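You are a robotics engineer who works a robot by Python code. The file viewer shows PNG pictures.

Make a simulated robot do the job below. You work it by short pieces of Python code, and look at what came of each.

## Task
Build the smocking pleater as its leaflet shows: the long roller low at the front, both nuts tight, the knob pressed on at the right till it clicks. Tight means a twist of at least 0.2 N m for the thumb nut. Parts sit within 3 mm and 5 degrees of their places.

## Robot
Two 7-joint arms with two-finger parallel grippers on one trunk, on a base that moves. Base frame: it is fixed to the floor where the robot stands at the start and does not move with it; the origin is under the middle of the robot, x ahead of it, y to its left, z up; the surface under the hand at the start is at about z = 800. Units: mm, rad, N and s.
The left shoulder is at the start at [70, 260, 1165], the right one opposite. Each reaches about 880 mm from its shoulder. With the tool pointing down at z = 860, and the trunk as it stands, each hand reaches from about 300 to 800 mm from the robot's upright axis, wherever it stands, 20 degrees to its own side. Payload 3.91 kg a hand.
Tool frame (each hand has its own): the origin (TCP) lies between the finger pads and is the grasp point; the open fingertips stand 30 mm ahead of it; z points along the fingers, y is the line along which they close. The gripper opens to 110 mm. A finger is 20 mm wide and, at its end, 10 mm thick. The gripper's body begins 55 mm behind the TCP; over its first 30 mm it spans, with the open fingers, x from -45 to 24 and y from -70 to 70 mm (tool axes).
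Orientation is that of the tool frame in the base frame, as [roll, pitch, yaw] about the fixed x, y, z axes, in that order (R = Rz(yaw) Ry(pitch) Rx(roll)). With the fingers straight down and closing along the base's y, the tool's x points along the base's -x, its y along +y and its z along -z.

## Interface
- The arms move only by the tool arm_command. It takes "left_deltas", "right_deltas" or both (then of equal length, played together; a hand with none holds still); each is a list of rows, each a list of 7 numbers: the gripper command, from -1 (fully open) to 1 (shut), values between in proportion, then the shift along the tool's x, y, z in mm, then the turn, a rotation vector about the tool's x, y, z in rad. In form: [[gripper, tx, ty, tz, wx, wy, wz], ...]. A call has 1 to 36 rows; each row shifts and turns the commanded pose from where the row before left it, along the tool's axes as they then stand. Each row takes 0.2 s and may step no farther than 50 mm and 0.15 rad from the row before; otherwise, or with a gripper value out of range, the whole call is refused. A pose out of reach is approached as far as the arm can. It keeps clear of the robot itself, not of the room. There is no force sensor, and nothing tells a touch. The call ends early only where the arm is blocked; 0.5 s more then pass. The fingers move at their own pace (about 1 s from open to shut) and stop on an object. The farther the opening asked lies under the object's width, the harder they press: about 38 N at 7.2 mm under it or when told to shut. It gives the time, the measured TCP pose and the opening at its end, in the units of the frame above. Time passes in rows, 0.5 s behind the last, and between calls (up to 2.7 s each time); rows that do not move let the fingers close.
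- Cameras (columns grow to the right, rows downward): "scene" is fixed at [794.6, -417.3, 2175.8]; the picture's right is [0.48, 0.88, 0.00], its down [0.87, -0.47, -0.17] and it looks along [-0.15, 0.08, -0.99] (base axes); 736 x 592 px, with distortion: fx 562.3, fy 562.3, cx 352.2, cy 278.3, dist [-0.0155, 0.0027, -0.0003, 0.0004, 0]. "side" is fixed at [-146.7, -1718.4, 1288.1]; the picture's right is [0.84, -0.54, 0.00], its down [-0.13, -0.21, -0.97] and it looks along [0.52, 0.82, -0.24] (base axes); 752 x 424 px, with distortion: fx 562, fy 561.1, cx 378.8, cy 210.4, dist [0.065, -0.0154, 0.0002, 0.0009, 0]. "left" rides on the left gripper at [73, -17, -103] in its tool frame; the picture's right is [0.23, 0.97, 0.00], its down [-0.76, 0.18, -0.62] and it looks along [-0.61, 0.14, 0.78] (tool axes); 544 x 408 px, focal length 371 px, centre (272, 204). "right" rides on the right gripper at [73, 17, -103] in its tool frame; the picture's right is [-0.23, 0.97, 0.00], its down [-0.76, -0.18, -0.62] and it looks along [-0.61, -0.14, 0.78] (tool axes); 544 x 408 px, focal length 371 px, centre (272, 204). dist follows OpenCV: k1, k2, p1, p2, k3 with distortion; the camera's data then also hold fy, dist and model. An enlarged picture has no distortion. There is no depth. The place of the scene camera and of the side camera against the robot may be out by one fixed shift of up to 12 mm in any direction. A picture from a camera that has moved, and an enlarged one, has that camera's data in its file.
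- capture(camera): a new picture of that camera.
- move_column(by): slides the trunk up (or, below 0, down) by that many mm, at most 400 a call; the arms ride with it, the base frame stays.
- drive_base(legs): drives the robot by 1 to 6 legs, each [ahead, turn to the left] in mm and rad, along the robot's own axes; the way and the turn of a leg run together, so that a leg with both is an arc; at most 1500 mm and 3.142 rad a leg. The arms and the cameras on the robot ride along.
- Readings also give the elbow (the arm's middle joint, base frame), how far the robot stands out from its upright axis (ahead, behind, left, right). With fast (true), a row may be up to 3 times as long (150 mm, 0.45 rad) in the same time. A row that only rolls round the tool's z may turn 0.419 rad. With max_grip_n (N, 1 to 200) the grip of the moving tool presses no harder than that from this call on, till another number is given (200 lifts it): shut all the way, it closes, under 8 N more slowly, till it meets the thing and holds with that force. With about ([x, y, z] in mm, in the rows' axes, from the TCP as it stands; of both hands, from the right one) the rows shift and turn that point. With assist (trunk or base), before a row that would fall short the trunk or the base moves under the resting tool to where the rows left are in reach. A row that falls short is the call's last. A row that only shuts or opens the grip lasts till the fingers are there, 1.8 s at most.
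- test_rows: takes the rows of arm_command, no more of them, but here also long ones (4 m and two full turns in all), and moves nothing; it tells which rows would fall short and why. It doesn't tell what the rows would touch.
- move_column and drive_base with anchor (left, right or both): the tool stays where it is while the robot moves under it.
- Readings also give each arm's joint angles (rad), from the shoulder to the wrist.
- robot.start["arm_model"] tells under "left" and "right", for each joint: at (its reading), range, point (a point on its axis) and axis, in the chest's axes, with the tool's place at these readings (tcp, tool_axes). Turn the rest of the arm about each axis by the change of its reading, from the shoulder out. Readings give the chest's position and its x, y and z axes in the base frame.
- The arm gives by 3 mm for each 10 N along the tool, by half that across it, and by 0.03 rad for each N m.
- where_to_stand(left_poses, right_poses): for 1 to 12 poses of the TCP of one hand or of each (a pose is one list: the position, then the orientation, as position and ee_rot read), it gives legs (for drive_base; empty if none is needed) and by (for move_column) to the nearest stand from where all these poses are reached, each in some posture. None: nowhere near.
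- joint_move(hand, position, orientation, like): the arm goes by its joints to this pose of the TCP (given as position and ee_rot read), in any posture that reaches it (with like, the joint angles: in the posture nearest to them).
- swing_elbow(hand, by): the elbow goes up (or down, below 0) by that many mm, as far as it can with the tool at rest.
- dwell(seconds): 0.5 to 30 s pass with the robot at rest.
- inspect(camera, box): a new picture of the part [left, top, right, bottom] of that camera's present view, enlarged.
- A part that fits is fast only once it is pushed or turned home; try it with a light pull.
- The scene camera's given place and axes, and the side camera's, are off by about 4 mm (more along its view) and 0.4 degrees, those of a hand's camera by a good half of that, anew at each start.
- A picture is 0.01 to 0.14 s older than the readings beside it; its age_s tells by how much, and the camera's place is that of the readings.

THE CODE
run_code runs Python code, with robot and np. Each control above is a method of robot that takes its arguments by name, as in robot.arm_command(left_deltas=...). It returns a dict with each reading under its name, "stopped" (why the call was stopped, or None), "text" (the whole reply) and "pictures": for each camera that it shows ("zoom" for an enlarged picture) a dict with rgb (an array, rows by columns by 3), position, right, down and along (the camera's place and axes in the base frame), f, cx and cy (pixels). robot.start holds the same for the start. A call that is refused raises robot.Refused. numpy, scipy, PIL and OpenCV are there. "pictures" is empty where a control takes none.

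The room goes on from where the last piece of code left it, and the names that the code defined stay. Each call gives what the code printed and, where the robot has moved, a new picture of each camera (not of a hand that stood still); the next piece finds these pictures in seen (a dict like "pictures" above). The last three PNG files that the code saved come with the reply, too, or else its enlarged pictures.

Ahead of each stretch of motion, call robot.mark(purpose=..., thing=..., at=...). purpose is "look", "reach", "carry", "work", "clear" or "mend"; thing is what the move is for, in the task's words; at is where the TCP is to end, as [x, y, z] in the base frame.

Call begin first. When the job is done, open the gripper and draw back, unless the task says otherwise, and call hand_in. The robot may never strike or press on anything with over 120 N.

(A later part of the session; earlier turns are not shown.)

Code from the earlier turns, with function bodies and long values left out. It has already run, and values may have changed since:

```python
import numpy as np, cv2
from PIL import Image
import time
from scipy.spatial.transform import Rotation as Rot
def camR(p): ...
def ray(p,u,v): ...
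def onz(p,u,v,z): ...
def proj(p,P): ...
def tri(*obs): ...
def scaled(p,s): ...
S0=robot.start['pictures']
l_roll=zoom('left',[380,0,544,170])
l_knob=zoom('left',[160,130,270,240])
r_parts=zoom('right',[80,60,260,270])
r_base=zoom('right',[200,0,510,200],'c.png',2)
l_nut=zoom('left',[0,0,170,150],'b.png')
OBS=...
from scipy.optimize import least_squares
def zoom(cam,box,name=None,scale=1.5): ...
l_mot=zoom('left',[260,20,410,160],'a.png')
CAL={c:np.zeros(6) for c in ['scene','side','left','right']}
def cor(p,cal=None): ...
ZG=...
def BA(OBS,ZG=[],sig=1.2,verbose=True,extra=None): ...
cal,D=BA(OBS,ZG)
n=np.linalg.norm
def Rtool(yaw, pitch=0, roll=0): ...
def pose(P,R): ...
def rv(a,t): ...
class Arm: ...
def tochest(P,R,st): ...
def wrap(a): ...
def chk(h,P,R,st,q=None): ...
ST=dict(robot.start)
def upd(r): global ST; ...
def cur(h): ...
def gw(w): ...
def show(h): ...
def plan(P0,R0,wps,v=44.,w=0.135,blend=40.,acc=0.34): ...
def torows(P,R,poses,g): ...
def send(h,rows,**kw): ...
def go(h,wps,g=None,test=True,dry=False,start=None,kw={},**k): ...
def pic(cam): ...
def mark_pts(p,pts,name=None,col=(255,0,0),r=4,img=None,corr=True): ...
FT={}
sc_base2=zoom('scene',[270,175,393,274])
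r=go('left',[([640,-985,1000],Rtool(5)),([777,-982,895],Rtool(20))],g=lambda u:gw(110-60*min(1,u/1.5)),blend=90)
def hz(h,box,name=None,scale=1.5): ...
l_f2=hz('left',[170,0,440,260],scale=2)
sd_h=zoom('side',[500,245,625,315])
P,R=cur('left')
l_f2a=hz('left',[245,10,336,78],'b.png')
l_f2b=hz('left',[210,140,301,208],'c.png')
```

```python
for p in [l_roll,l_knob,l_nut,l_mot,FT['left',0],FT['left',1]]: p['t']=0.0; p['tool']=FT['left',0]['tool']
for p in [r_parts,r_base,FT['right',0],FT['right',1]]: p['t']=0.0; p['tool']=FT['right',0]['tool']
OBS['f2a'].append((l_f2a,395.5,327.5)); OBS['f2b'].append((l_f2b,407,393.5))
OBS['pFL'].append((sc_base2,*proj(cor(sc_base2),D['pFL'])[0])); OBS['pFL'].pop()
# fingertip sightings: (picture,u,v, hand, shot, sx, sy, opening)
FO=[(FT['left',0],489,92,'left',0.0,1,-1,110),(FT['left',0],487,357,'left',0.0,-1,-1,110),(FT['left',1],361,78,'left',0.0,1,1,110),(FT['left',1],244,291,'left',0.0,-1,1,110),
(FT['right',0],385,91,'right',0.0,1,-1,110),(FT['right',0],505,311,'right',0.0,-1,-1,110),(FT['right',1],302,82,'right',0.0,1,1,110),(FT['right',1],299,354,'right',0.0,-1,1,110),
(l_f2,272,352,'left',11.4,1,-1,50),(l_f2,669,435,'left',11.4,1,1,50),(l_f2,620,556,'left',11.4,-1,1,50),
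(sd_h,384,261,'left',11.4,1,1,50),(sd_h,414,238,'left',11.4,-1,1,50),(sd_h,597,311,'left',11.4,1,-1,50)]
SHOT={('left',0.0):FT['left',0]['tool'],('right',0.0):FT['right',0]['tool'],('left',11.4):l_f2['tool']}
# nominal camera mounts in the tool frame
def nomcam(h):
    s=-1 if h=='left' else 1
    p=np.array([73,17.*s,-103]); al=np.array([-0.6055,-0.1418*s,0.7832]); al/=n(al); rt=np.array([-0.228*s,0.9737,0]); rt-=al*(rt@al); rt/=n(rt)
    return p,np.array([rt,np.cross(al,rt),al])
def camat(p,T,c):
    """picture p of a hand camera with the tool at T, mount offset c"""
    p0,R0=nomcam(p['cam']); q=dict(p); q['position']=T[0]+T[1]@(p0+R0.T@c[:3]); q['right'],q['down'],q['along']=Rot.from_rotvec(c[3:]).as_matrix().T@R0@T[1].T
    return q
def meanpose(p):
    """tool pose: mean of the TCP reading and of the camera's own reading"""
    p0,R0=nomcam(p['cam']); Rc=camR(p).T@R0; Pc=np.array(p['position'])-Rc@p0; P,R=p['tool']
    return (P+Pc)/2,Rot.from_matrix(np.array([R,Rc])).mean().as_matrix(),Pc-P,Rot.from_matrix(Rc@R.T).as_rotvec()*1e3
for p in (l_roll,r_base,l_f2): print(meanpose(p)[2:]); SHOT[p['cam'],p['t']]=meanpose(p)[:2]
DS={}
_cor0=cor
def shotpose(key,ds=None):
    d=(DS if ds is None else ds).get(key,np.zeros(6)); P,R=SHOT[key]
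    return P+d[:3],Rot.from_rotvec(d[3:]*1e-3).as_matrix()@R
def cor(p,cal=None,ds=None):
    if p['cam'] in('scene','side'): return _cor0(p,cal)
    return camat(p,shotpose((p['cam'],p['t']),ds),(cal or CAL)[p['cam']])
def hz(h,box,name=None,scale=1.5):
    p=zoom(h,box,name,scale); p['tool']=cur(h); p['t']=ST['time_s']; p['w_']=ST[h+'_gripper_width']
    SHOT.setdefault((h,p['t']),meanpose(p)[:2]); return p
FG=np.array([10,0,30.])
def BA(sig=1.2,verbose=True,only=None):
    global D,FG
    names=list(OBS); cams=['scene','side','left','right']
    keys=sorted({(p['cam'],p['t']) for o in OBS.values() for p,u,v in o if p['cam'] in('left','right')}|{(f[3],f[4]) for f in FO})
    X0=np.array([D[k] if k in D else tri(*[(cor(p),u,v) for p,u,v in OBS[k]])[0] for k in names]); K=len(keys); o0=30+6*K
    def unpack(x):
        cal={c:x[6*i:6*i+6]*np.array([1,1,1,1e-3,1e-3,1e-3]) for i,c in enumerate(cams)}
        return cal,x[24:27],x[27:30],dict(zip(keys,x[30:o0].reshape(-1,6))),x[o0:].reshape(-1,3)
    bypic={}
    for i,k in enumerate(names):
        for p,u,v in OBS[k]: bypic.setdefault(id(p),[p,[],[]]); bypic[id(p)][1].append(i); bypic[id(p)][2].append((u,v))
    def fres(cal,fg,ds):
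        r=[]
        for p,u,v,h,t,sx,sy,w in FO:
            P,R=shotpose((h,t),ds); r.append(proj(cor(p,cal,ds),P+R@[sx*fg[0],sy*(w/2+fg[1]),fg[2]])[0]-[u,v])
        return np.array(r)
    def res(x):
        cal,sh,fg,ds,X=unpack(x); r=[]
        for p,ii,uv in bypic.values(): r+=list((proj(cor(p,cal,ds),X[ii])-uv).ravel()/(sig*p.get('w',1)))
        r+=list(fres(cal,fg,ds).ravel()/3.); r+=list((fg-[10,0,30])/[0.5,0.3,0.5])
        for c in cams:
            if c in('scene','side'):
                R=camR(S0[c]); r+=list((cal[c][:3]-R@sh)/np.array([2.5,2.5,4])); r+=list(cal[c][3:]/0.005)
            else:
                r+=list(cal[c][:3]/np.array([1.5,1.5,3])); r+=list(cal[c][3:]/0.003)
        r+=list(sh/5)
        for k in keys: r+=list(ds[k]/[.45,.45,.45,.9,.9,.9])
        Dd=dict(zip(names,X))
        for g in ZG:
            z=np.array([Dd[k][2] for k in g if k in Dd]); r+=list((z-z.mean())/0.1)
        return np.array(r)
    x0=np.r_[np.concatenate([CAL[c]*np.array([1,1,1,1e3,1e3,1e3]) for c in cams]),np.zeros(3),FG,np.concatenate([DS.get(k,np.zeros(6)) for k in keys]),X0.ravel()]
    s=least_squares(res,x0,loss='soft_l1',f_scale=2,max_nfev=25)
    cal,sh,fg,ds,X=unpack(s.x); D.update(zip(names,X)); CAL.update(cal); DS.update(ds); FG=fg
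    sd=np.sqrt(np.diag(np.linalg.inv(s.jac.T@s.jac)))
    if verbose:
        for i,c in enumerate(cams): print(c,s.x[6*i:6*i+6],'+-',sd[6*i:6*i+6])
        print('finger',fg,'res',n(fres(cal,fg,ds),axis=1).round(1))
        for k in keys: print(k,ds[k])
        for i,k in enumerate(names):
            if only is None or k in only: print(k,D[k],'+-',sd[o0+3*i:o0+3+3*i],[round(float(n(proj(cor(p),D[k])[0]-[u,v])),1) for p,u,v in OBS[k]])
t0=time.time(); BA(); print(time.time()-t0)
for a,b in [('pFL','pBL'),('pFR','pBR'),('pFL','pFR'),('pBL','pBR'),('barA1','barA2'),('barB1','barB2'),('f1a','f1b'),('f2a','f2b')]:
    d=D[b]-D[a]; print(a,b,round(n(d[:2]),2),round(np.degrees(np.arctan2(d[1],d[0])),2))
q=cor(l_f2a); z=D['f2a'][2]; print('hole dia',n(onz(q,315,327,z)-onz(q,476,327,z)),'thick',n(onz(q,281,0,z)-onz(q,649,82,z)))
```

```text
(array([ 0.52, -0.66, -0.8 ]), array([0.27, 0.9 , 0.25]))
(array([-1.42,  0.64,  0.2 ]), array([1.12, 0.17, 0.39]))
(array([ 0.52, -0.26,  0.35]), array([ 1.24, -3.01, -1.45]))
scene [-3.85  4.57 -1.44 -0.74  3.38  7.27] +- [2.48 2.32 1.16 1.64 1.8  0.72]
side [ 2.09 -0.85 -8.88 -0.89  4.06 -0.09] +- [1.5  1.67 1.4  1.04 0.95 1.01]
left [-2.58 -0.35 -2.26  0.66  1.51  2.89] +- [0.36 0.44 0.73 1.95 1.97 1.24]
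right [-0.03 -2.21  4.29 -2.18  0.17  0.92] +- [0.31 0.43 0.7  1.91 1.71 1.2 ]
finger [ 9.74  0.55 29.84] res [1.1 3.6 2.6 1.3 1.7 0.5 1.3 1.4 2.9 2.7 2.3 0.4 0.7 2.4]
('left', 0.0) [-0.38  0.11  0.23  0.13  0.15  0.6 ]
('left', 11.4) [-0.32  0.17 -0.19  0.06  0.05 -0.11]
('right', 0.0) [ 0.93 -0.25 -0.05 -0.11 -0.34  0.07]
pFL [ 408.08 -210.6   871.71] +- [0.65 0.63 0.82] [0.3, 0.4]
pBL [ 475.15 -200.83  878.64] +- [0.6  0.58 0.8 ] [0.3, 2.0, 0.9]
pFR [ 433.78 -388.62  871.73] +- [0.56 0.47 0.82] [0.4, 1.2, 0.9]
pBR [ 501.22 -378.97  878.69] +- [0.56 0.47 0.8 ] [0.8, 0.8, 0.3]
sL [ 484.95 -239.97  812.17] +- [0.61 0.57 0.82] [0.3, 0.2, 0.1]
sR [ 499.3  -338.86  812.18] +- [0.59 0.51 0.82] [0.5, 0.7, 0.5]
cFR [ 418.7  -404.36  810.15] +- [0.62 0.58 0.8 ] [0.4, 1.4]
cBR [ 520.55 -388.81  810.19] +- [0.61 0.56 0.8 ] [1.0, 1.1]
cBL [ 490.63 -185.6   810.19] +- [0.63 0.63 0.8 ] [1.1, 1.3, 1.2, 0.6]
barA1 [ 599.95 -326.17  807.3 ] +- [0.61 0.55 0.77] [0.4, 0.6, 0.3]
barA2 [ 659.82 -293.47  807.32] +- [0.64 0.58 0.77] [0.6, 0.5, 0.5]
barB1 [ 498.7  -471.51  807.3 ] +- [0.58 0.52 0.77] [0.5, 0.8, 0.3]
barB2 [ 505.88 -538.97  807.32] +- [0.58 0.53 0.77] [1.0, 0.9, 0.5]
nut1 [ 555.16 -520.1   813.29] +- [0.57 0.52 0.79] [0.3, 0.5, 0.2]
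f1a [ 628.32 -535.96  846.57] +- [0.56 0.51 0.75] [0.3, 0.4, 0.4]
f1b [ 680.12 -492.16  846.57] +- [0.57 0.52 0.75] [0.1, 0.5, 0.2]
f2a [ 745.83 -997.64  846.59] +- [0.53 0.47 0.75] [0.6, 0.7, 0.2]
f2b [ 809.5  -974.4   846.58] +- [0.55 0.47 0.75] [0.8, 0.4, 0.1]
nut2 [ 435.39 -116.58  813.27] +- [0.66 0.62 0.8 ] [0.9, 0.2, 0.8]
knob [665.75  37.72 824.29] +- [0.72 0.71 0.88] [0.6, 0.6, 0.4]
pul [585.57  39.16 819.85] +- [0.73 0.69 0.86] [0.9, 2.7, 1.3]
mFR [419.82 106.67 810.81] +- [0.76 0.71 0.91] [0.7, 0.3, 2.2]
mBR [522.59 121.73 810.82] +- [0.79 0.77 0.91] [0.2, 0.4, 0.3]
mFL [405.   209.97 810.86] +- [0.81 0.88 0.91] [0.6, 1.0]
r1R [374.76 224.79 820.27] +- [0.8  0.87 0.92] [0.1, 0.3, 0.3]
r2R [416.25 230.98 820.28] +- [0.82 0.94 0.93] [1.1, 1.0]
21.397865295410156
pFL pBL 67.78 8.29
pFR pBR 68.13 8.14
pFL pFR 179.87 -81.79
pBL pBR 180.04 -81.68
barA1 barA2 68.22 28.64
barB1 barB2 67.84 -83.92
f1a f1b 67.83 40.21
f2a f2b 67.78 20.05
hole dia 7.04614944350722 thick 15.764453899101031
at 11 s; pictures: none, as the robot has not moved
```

```python
F2=(D['f2a']+D['f2b'])/2
robot.mark(purpose='reach',thing='end frame at the far right of the bench',at=[float(F2[0]),float(F2[1]),843.])
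def tp(h):
    k=(h,ST['time_s'])
    return shotpose(k) if k in SHOT else cur(h)
go('left',[([F2[0],F2[1],843],Rtool(20.05))],start=tp('left'),g=gw(44),v=25)
def grip(h,g,**kw):
    r=send(h,[[float(g),0,0,0,0,0,0]],**kw); show(h); return r
grip('left',1.0)
l_g=hz('left',[150,30,420,280],'a.png',scale=2)
for st in [(32,-225,0,1166),(32,-215,0.03,1166)]:
    for P in ([441,-205,855],[441,-205,930],[441,-205,970]):
        q,ep,er,el=chk('left',P,Rtool(8.3),st); print(st,P,q,round(ep,1),round(er,3),el.round(0))
```

```text
left t 12.7 P [ 776.4 -986.6  842.6] yaw 19.86 z-axis [   -2.    -3. -1000.] w 43.8 q [1.845, 1.136, -2.311, 1.211, -1.141, 0.278, -2.822] el [693.3, -776.9, 1190.9] base [77.4, -603.0, -1.451] chest z 1162.6
  off by [-1.27 -0.58 -0.4 ] [-3.5  1.9 -3.3] rows 4
left t 13.4 P [ 776.5 -986.7  842.5] yaw 20.37 z-axis [   -2.    -3. -1000.] w 15.6 q [1.843, 1.134, -2.311, 1.208, -1.143, 0.279, -2.815] el [693.3, -776.9, 1190.9] base [77.4, -603.0, -1.451] chest z 1162.6
(32, -225, 0, 1166) [441, -205, 855] [ 1.64  0.03 -1.83  1.91 -1.31 -0.02 -2.7 ] 0.0 0.0 [ 481.   17. 1184.]
(32, -225, 0, 1166) [441, -205, 930] [ 1.79  0.05 -1.74  1.98 -1.34  0.14 -2.64] 0.0 0.0 [ 473.   24. 1244.]
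(32, -225, 0, 1166) [441, -205, 970] [ 1.87  0.06 -1.69  1.99 -1.36  0.24 -2.64] 0.0 0.0 [ 465.   28. 1275.]
(32, -215, 0.03, 1166) [441, -205, 855] [ 1.64 -0.03 -1.83  1.86 -1.3  -0.   -2.72] 0.0 0.0 [ 472.   18. 1186.]
(32, -215, 0.03, 1166) [441, -205, 930] [ 1.8  -0.01 -1.74  1.92 -1.33  0.15 -2.67] 0.0 0.0 [ 465.   25. 1245.]
(32, -215, 0.03, 1166) [441, -205, 970] [ 1.88  0.   -1.69  1.93 -1.35  0.25 -2.67] 0.0 0.0 [ 457.   29. 1276.]
at 13 s; pictures: scene, left, side, a.png
```

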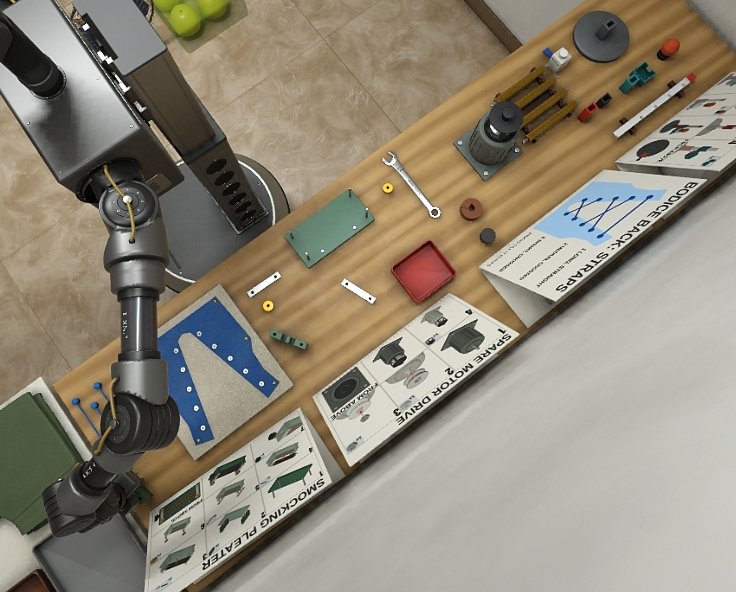

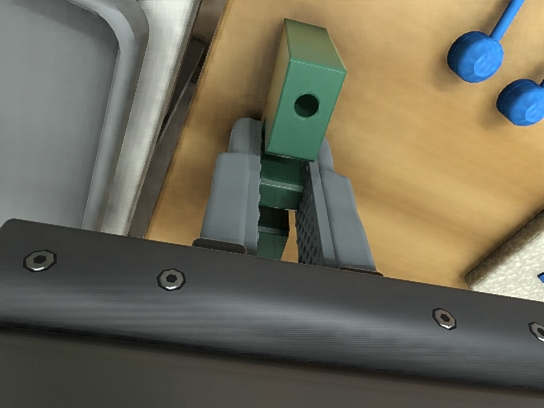

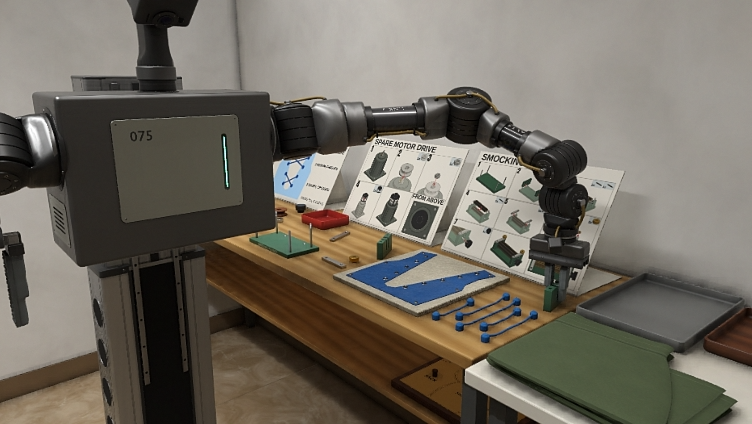

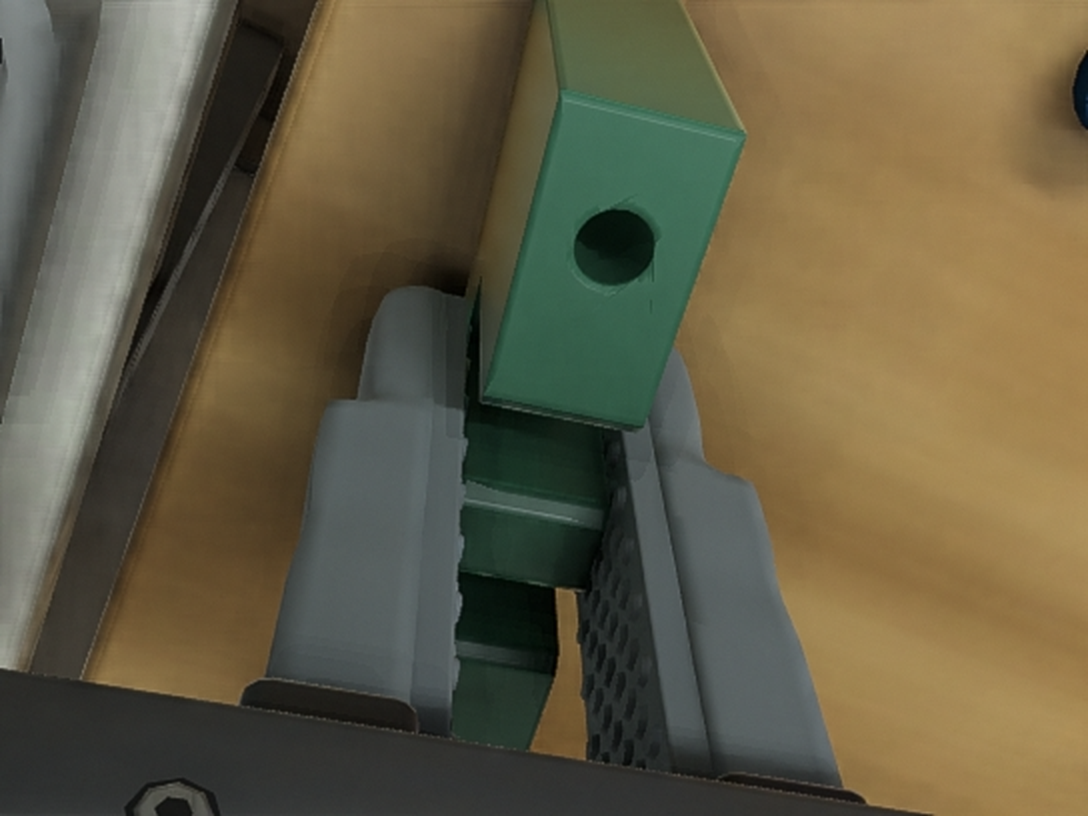

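```python
TI=(np.zeros(3),np.eye(3))
def tcam(p): return camat(p,TI,CAL[p['cam']])
def intool(p,u,v,z): return onz(tcam(p),u,v,z)
print('hole in tool',intool(l_g,614,247,842.5-846.6),[intool(l_g,u,v,-4.1) for u,v in[(562,90),(747,132),(482,399),(642,426)]])
x,y,h=ST['robot x, y, heading']; Rz=rv([0,0,1],h)
Pc=Rz@[409,18,950]+[x,y,0]; print(Pc)
robot.mark(purpose='carry',thing='end frame to the left pins of the base',at=[441.6,-205.7,854.])
P,R=cur('left')
wps=[([P[0]-4,P[1],905],R),([560,-995,950],Rtool(-10)),(Pc,Rtool(8.2+np.degrees(h)))]
go('left',wps,dry=True,blend=60)
go('left',wps,blend=60)
l_g2=hz('left',[150,30,420,280],'a.png',scale=2)
```

```text
hole in tool [33.71 -0.14 -4.1 ] [array([45.59, -8.  , -4.1 ]), array([45.78,  7.72, -4.1 ]), array([16.19, -8.08, -4.1 ]), array([16.75,  7.68, -4.1 ])]
[  144.15 -1006.92   950.  ]
19 rows every row is in reach
left t 17.6 P [  142.6 -1005.9   949.5] yaw -75.09 z-axis [    3.    -4. -1000.] w 15.6 q [1.965, 0.026, -1.885, 2.004, -1.138, 0.232, -2.608] el [367.8, -991.9, 1304.4] base [77.4, -603.0, -1.451] chest z 1166.5
  off by [-1.55  1.02 -0.5 ] [-4.4 -2.8 -2.7] rows 19
at 18 s; pictures: scene, left, side, a.png
```

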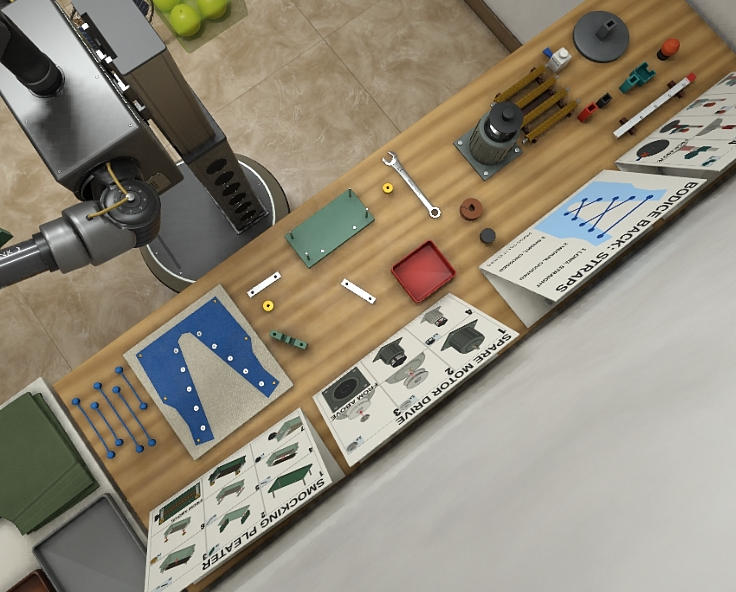

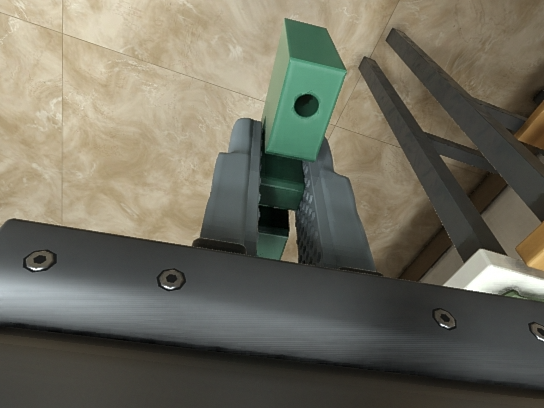

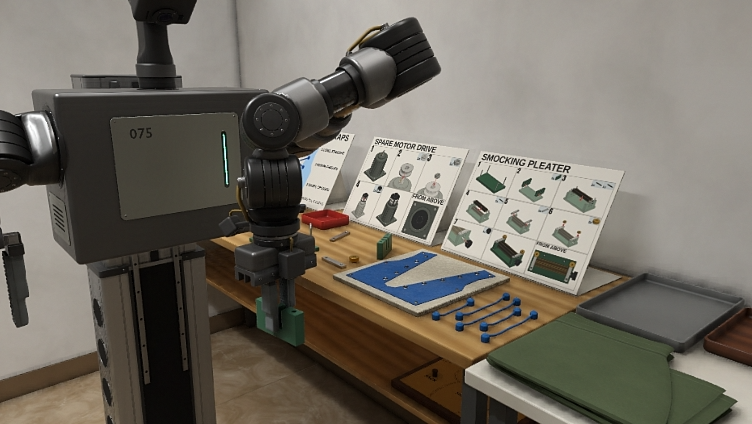

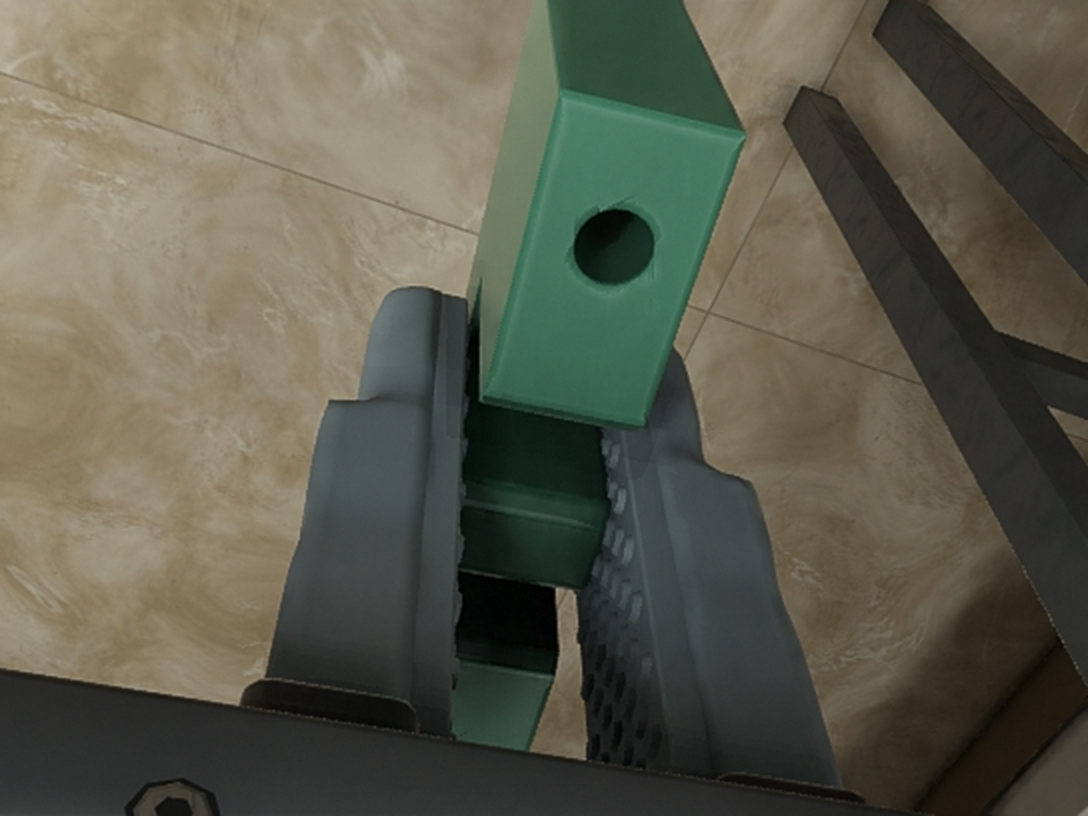

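```python
r=upd(robot.drive_base(legs=[[-385,0],[0,1.445]])); show('left'); show('right')
l_b=hz('left',[0,0,544,408],scale=2)
mark_pts(l_b,[D[k] for k in('pFL','pBL','pFR','pBR','sL','sR','nut2','cBL','barA1','barA2')],'a.png')
sd_b=zoom('side',[235,180,360,270]); mark_pts(sd_b,[D[k] for k in('pFL','pBL','pFR','pBR')],'b.png');
```

```text
left t 23.4 P [ 441.2 -203.6  949.7] yaw 7.60 z-axis [    2.    -0. -1000.] w 15.6 q [1.963, 0.03, -1.885, 2.002, -1.138, 0.234, -2.611] el [454.7, 18.8, 1305.7] base [32.0, -220.7, -0.002] chest z 1167.1
right t 23.4 P [ 482.7 -578.3 1071.1] yaw -0.49 z-axis [   -0.    -1. -1000.] w 110.2 q [2.306, 0.836, -2.049, 2.009, -1.459, 0.466, 2.651] el [309.8, -746.2, 1337.3] base [32.0, -220.7, -0.002] chest z 1167.1
at 23 s; pictures: scene, right, left, side, a.png, b.png
```

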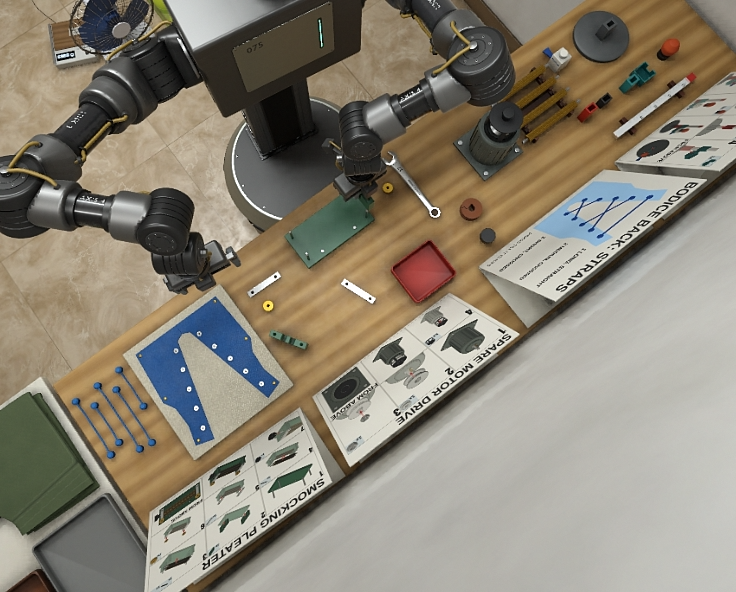

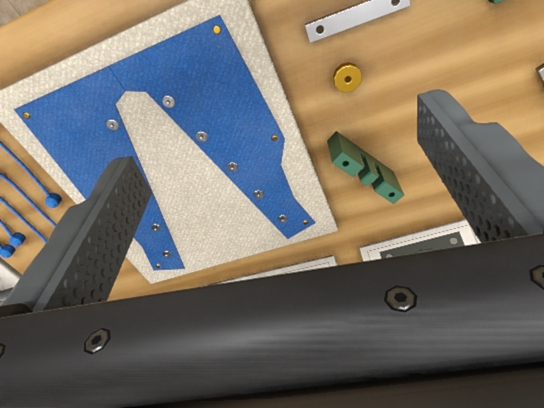

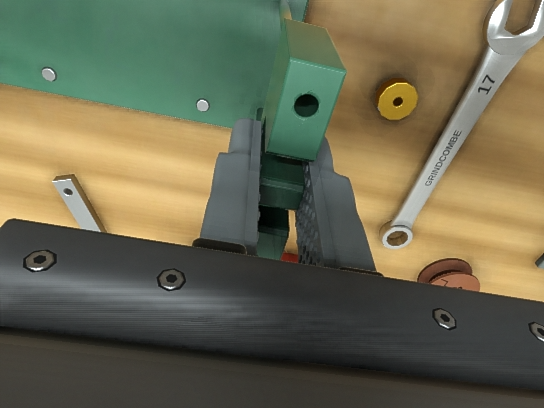

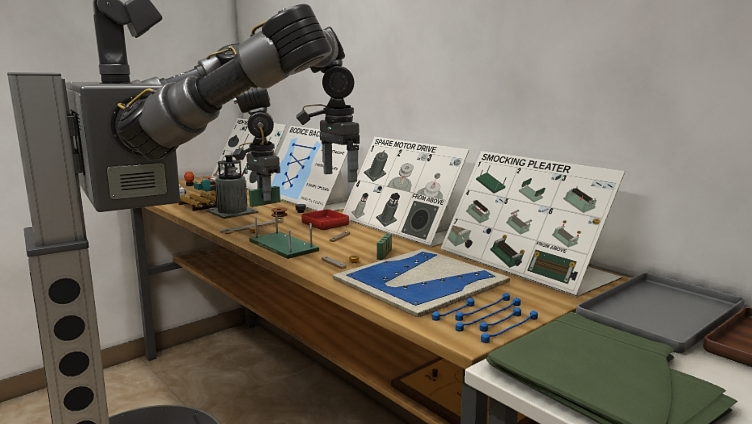

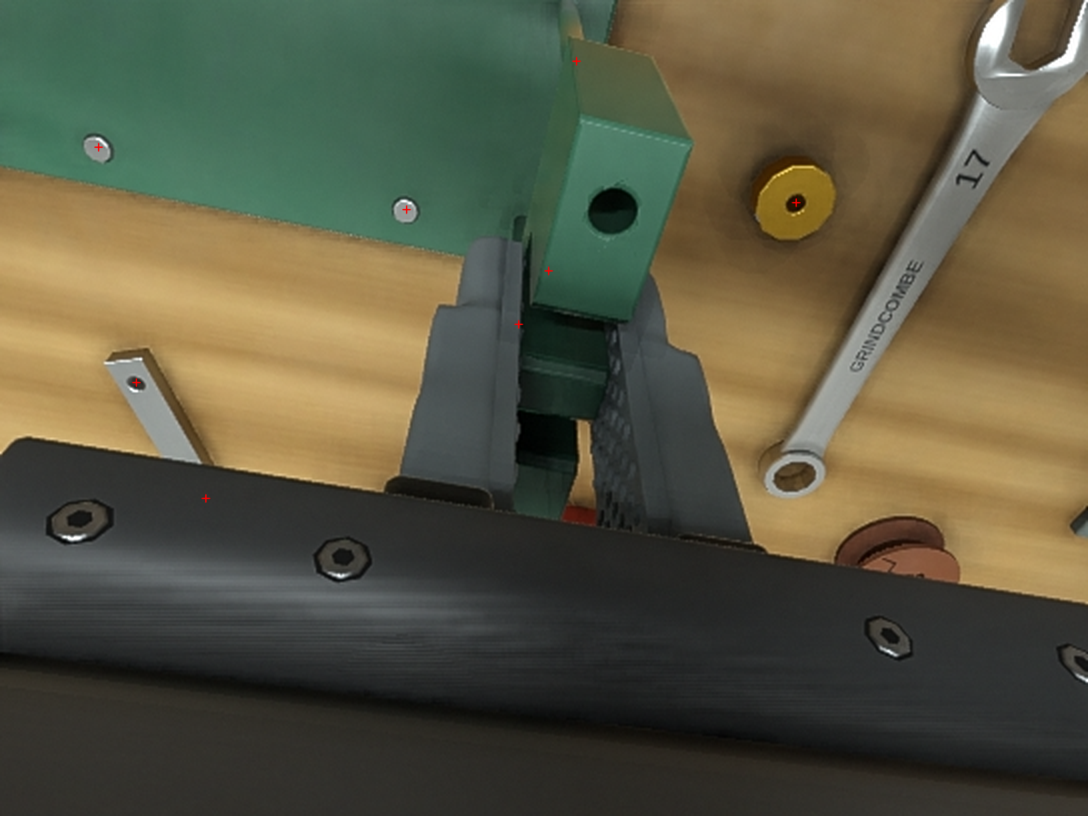

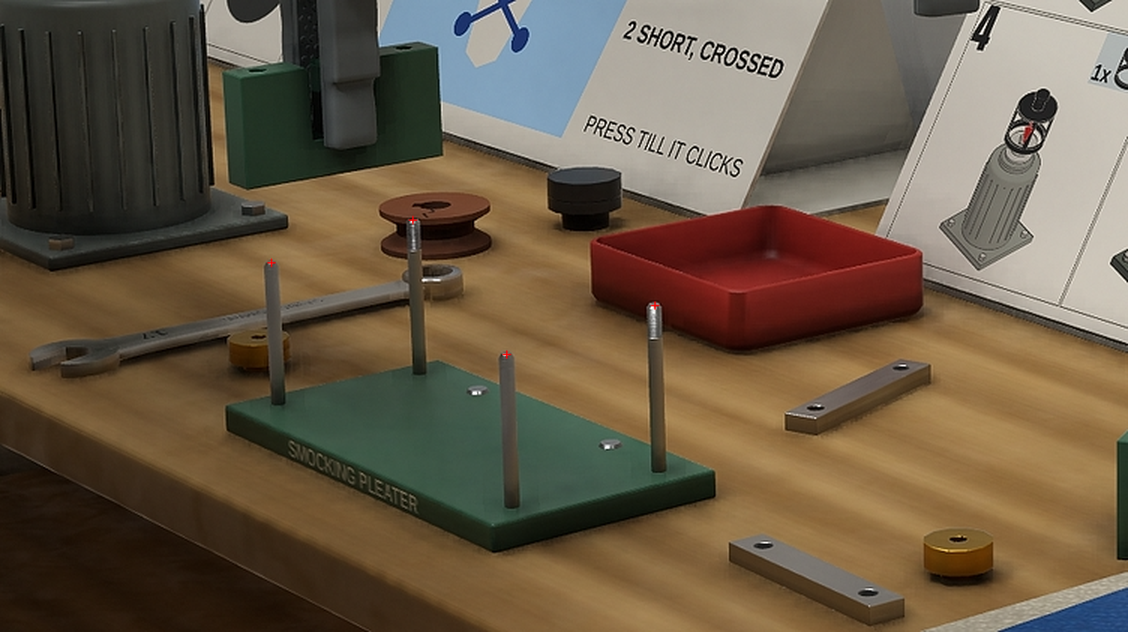

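```python
from scipy.ndimage import map_coordinates, gaussian_filter
def zat(cam,P,half=45,scale=1.5,name=None):
    full=pic(cam); W,H=full['rgb'].shape[1],full['rgb'].shape[0]
    if cam in('left','right'):
        full['tool']=cur(cam); full['t']=ST['time_s']; SHOT.setdefault((cam,full['t']),meanpose(full)[:2])
    u,v=proj(cor(full),P)[0]; hw=half; hh=half*H/W
    u=np.clip(u,hw,W-hw); v=np.clip(v,hh,H-hh); b=[u-hw,v-hh,u+hw,v+hh]
    return hz(cam,b,name,scale) if cam in('left','right') else zoom(cam,b,name,scale)
def fitcirc(p,P,r,sign=0,tol=0.45,q=None,nrm=(0,0,1.),draw=True):
    """circle of radius r round P, square to nrm; sign +1: brighter outside. Gives pixel of the centre, centre, radius"""
    q=q or cor(p); g=gaussian_filter(p['rgb'].astype(float).mean(2),1.2); P=np.array(P,float); nrm=np.array(nrm,float)
    e1=np.cross(nrm,[0.3,0.9,0.1]); e1/=n(e1); e2=np.cross(nrm,e1)
    for it in range(3):
        pts=[]
        for a in np.linspace(0,2*np.pi,60,endpoint=False):
            d=np.cos(a)*e1+np.sin(a)*e2; ss=np.linspace(r*(1-tol),r*(1+tol),61); uv=proj(q,P+ss[:,None]*d)
            if uv.min()<1 or uv[:,0].max()>g.shape[1]-2 or uv[:,1].max()>g.shape[0]-2: continue
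            gr=np.gradient(map_coordinates(g,[uv[:,1],uv[:,0]],order=1)); sc_=np.abs(gr) if sign==0 else gr*sign
            pts.append(P+ss[np.argmax(sc_)]*d)
        pts=np.array(pts); xy=np.c_[(pts-P)@e1,(pts-P)@e2]
        s=least_squares(lambda x:np.hypot(xy[:,0]-x[0],xy[:,1]-x[1])-x[2],[0,0,r],loss='cauchy',f_scale=0.1)
        P=P+s.x[0]*e1+s.x[1]*e2; r=s.x[2]; tol=max(0.15,tol*0.6)
    uv=proj(q,P)[0]
    if draw:
        im=p['rgb'].copy()
        for a in np.linspace(0,2*np.pi,24,endpoint=False):
            u,v=proj(q,P+r*(np.cos(a)*e1+np.sin(a)*e2))[0]; cv2.circle(im,(int(round(u)),int(round(v))),1,(255,0,0),-1)
        cv2.drawMarker(im,(int(round(uv[0])),int(round(uv[1]))),(0,255,255),cv2.MARKER_CROSS,9)
        pad=cv2.copyMakeBorder(im,130,130,130,130,cv2.BORDER_CONSTANT); u,v=int(uv[0])+130,int(uv[1])+130
        TILES.append(pad[v-130:v+130,u-130:u+130])
    return uv,P,r
TILES=[]
def tiles(name='t.png',cols=4):
    global TILES
    T=TILES+[np.zeros_like(TILES[0])]*(-len(TILES)%cols)
    Image.fromarray(np.vstack([np.hstack(T[i:i+cols]) for i in range(0,len(T),cols)])).save(name); TILES=[]
NEW=[]
RAD={'sL':(3.6,-1),'sR':(3.6,-1),'nut2':(3.0,1),'nut1':(3.0,1),'barA1':(3.4,1),'barA2':(3.4,1),'barB1':(3.4,1),'barB2':(3.4,1),'f1a':(3.5,1),'f1b':(3.5,1)}
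def sight(h,keys):
    for k in keys:
        p=zat(h,D[k]); uv,P,r=fitcirc(p,D[k],RAD[k][0],RAD[k][1]); print(h,k,'shift',P-D[k],'r',round(r,2)); NEW.append((k,(p,uv[0],uv[1])))
def commit(skip=()):
    global NEW
    for k,o in NEW:
        if k not in skip: OBS[k].append(o)
    NEW=[]
sight('left',['sL','sR','nut2','barA1']); sight('right',['barB1','barB2','nut1','f1a','f1b']); tiles()
sd_c=zoom('side',[235,175,325,226],'a.png')
```

```text
left sL shift [1.16 0.09 0.  ] r 3.97
left sR shift [ 1.23 -0.28  0.  ] r 3.98
left nut2 shift [0.51 0.52 0.  ] r 3.37
left barA1 shift [1.08 0.31 0.  ] r 3.74
right barB1 shift [-0.74 -0.76  0.  ] r 3.92
right barB2 shift [-0.63 -0.7   0.  ] r 3.93
right nut1 shift [-0.53 -0.62  0.  ] r 3.39
right f1a shift [-0.57 -0.52  0.  ] r 3.52
right f1b shift [-0.5  -0.26  0.  ] r 3.5
at 23 s; pictures: t.png, a.png
```

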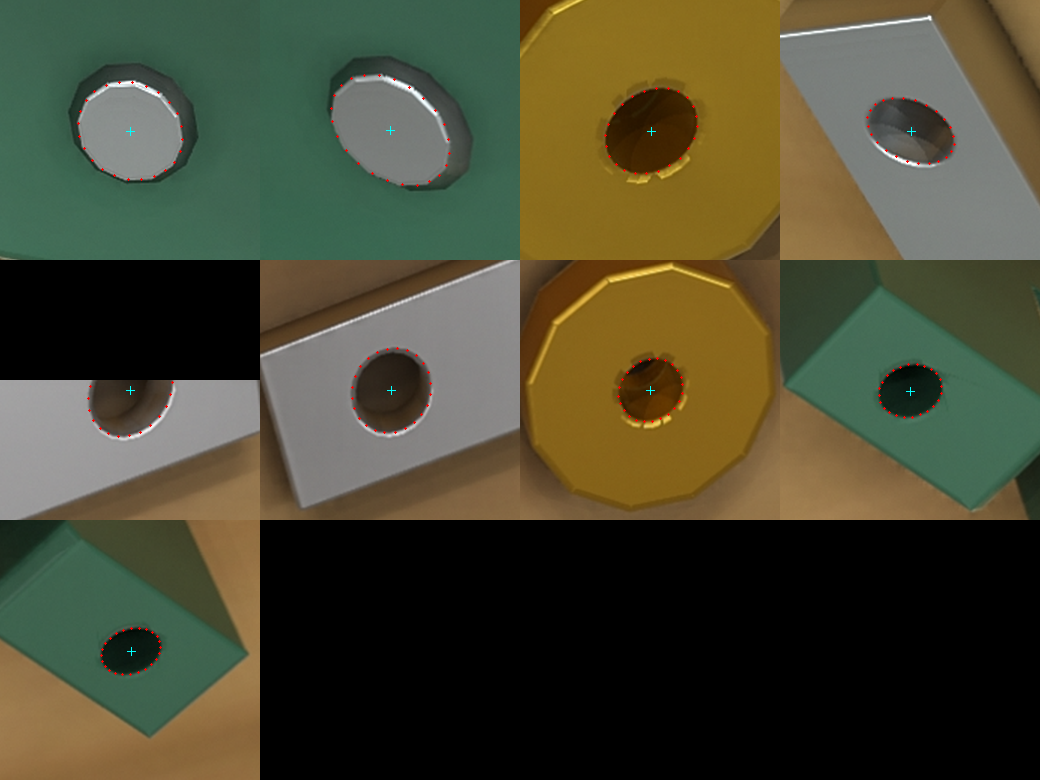

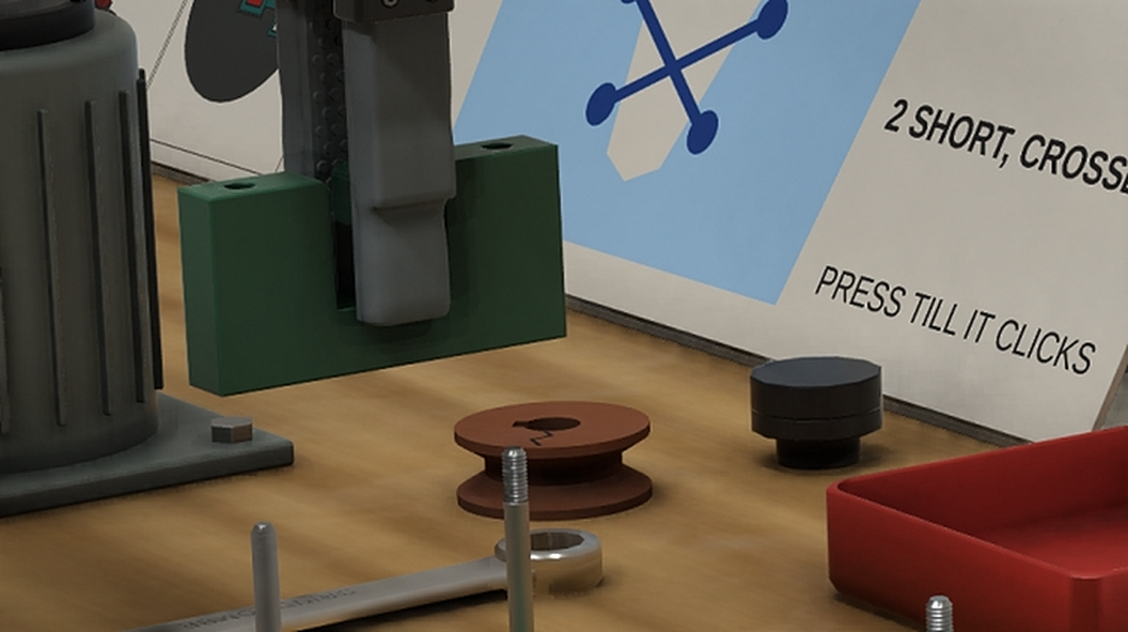

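```python
commit()
t0=time.time(); BA(only=['pFL','pBL','pFR','pBR','sL','sR','f1a','f1b','nut2']); print(time.time()-t0)
lh=hz('left',[262,5,362,80],'a.png'); lh2=hz('left',[258,52,358,127])
uv,Ph,r=fitcirc(lh2,[33.7,0,-4.1],3.5,1,q=tcam(lh2)); print('hole in tool',Ph,r); TILES=[]
P,R=tp('left'); print(P,R[:,2]*1000)
print('side view of held holes',[proj(cor(sd_c),P+R@[Ph[0]+d,Ph[1],-4.1])[0] for d in(0,-68)],'seen (240,185) (496,146)')
```

```text
scene [-3.83  4.81 -1.59 -0.64  3.3   7.46] +- [2.43 2.29 1.1  1.63 1.76 0.69]
side [ 1.89 -0.96 -8.87 -0.8   4.28 -0.01] +- [1.42 1.64 1.3  1.03 0.9  0.98]
left [-2.42 -0.42 -2.26  0.29  0.49  3.28] +- [0.32 0.43 0.7  1.8  1.72 1.06]
right [-0.06 -2.31  4.29 -2.96  0.36  1.81] +- [0.28 0.41 0.68 1.66 1.51 1.11]
finger [ 9.74  0.54 29.83] res [0.4 2.7 2.3 1.2 1.5 0.1 2.2 0.7 3.  2.7 2.4 0.3 0.7 2.1]
('left', 0.0) [-0.31  0.17  0.31  0.15  0.    0.86]
('left', 11.4) [-0.28  0.12 -0.08  0.05  0.04 -0.08]
('left', 23.4) [-0.44 -0.19 -0.34 -0.04  0.15 -0.46]
('right', 0.0) [ 0.91 -0.4   0.07 -0.33 -0.24  0.21]
('right', 23.4) [ 0.34  0.32  0.02  0.39 -0.21 -0.34]
pFL [ 408.23 -210.71  872.  ] +- [0.56 0.55 0.79] [0.3, 0.3]
pBL [ 475.31 -200.98  878.92] +- [0.51 0.47 0.78] [0.2, 1.9, 0.8]
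pFR [ 433.88 -388.7   872.01] +- [0.47 0.39 0.79] [0.4, 1.2, 1.0]
pBR [ 501.31 -379.08  878.97] +- [0.47 0.39 0.77] [0.7, 0.9, 0.3]
sL [ 485.21 -240.14  812.7 ] +- [0.49 0.38 0.76] [0.1, 0.9, 0.6, 0.4]
sR [ 499.47 -339.09  812.7 ] +- [0.48 0.4  0.76] [0.8, 0.5, 0.8, 0.3]
f1a [ 628.35 -536.1   846.84] +- [0.46 0.38 0.72] [0.4, 0.4, 0.5, 0.1]
f1b [ 680.28 -492.12  846.85] +- [0.5  0.41 0.72] [0.5, 0.7, 0.6, 0.4]
nut2 [ 435.44 -116.61  813.55] +- [0.52 0.51 0.76] [1.3, 0.5, 0.6, 0.2]
13.82258677482605
hole in tool [33.63 -0.04 -4.1 ] 3.5502998467950486
[ 440.71 -203.8   949.36] [    1.63    -0.21 -1000.  ]
side view of held holes [array([237.22, 183.61]), array([494.15, 144.63])] seen (240,185) (496,146)
at 23 s; pictures: a.png
```

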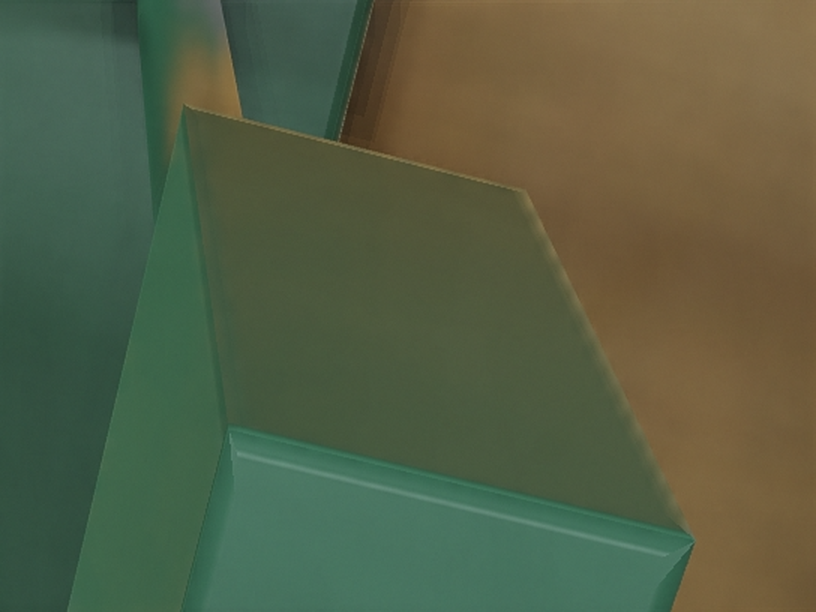

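```python
print([intool(lh,u,v,43.9) for u,v in[(185,104),(526,191)]],[intool(lh,u,v,-4.1) for u,v in[(231,427),(694,541)]])
def fitbase():
    global BC,BY,BX,BYv,ZB
    L=np.array([[-34,90],[34,90],[-34,-90],[34,-90.]]); W=np.array([D[k][:2] for k in('pFL','pBL','pFR','pBR')]); c=W.mean(0); W=W-c
    a=np.arctan2((L[:,0]*W[:,1]-L[:,1]*W[:,0]).sum(),(L*W).sum()); BC=np.r_[c,0]; BY=np.degrees(a); BX=np.array([np.cos(a),np.sin(a),0]); BYv=np.array([-np.sin(a),np.cos(a),0]); ZB=D['cBL'][2]
    print('base',BC,BY,ZB)
def B(x,y,z): return BC+x*BX+y*BYv+[0,0,z]
def toB(P): P=np.array(P)-BC; return np.array([P@BX,P@BYv,P[2]])
fitbase()
tgt=B(-0.3,90,926); print(tgt)
go('left',[(tgt,Rtool(BY))],start=tp('left'),v=20)
NEW=[]; sight('left',['sL','sR','nut2','barA1']); tiles()
sd_c=zoom('side',[235,190,325,241]); P,R=tp('left')
mark_pts(sd_c,[P+R@[33.63+d,0,z] for d in(0,-68) for z in(-4.1,43.9)],'a.png')
lh=hz('left',[250,0,370,90],'b.png')
```

```text
[array([45.17, -7.92, 43.9 ]), array([45.16,  8.09, 43.9 ])] [array([45.66, -7.96, -4.1 ]), array([45.56,  7.87, -4.1 ])]
base [ 454.68 -294.87    0.  ] 8.242902803029848 810.484124702204
[ 441.48 -205.84  926.  ]
left t 24.5 P [ 439.4 -206.   925.8] yaw 8.11 z-axis [   -1.     4. -1000.] w 15.6 q [1.915, 0.012, -1.915, 1.99, -1.129, 0.18, -2.604] el [461.5, 9.4, 1283.8] base [32.0, -220.7, -0.002] chest z 1167.1
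  off by [-2.08 -0.16 -0.2 ] [ 3.6  0.5 -2.3] rows 3
left sL shift [-0.27  0.18  0.  ] r 3.97
left sR shift [-0.33  0.17  0.  ] r 3.97
left nut2 shift [-0.33  0.41  0.  ] r 3.37
left barA1 shift [-0.41  0.28  0.  ] r 3.73
at 25 s; pictures: scene, left, side, t.png, a.png, b.png
```

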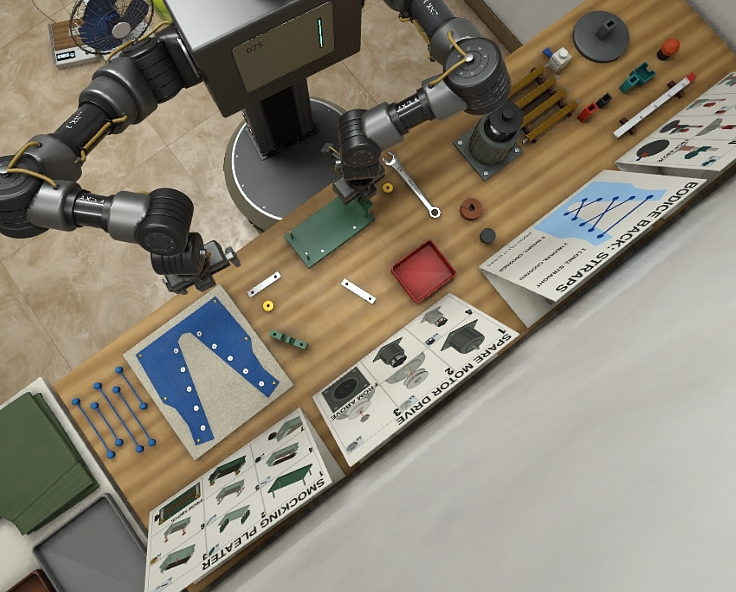

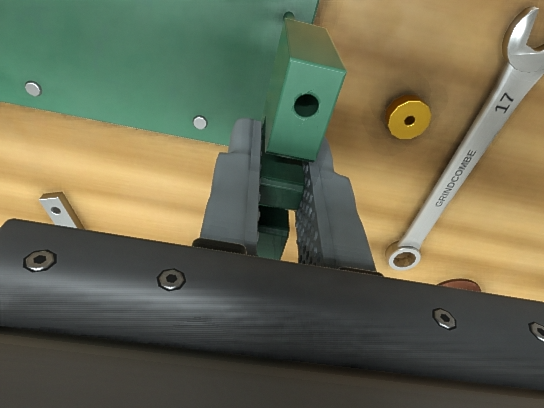

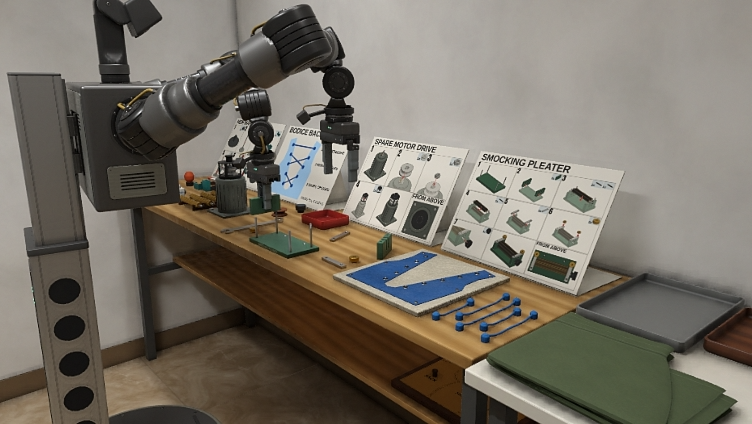

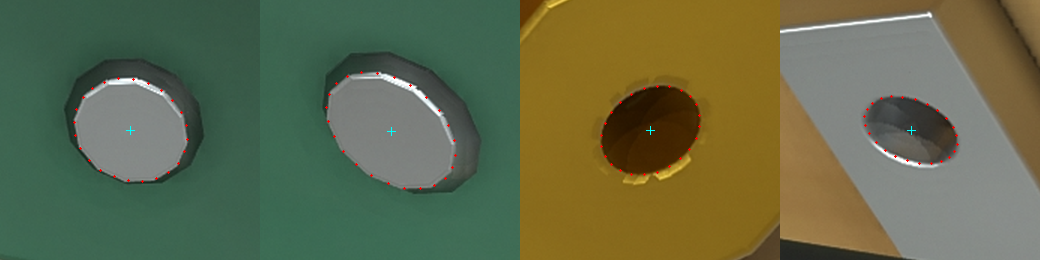

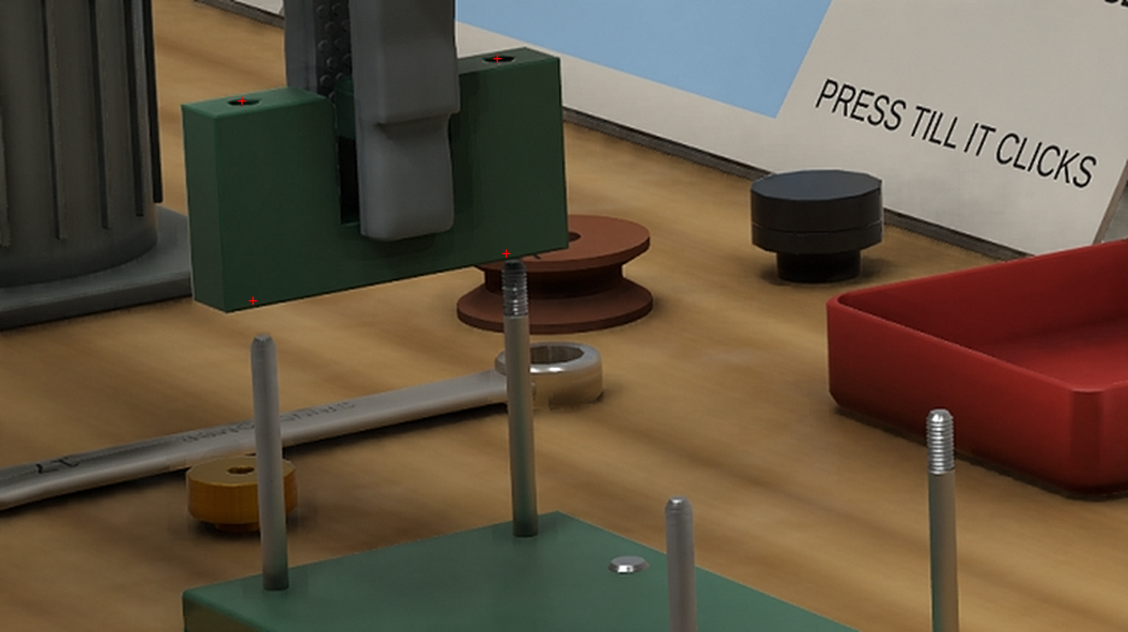

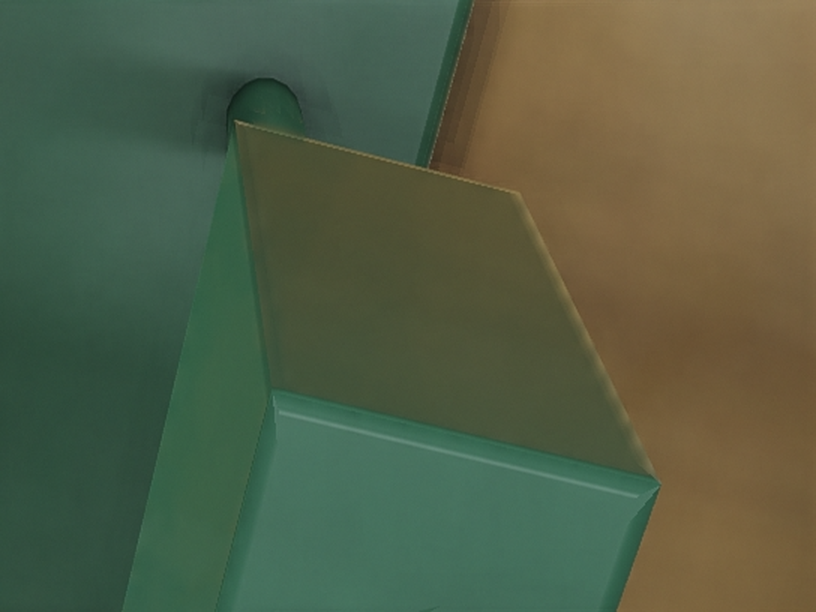

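```python
def locate(h,extra=()):
    key=(h,ST['time_s']); obs=[(D[k],o) for k,o in NEW if o[0]['cam']==h and o[0]['t']==key[1]]+list(extra)
    def res(d):
        r=list(d/[.5,.5,.5,1,1,1])
        for P,(p,u,v) in obs: r+=list((proj(cor(p,None,{key:d}),P)[0]-[u,v])/1.5)
        return r
    s=least_squares(res,np.zeros(6),loss='soft_l1',f_scale=2); DS[key]=s.x; print('shot fix',s.x,'res',np.abs(s.fun[6:]).max().round(1)*1.5)
    return shotpose(key)
P,R=locate('left')
print('TCP',toB(P),'bottom holes',[toB(P+R@[33.2+d,0.08,43.9]) for d in(0,-68)])
uv,Pp,r=fitcirc(lh,B(-34,90,ZB),3.0,1); tiles(); print('pin foot',toB(Pp),r, toB(onz(cor(lh),264,117,ZB)))
print([toB(D[k]) for k in('pFL','pBL','pFR','pBR','sL','sR')])
```

```text
shot fix [ 0.33 -0.17 -0.19 -0.5  -0.56 -0.08] res 0.8999999999999999
TCP [ -2.08  89.65 925.41] bottom holes [array([-35.15,  89.94, 881.41]), array([ 32.85,  89.72, 881.61])]
pin foot [-33.68  89.86 810.48] 2.9937035553568356 [-33.83  89.88 810.48]
[array([-33.91,  89.95, 872.  ]), array([ 33.88,  89.96, 878.92]), array([-34.04, -89.88, 872.01]), array([ 34.07, -90.03, 878.97]), array([ 38.06,  49.78, 812.7 ]), array([ 37.99, -50.18, 812.7 ])]
at 25 s; pictures: t.png
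```

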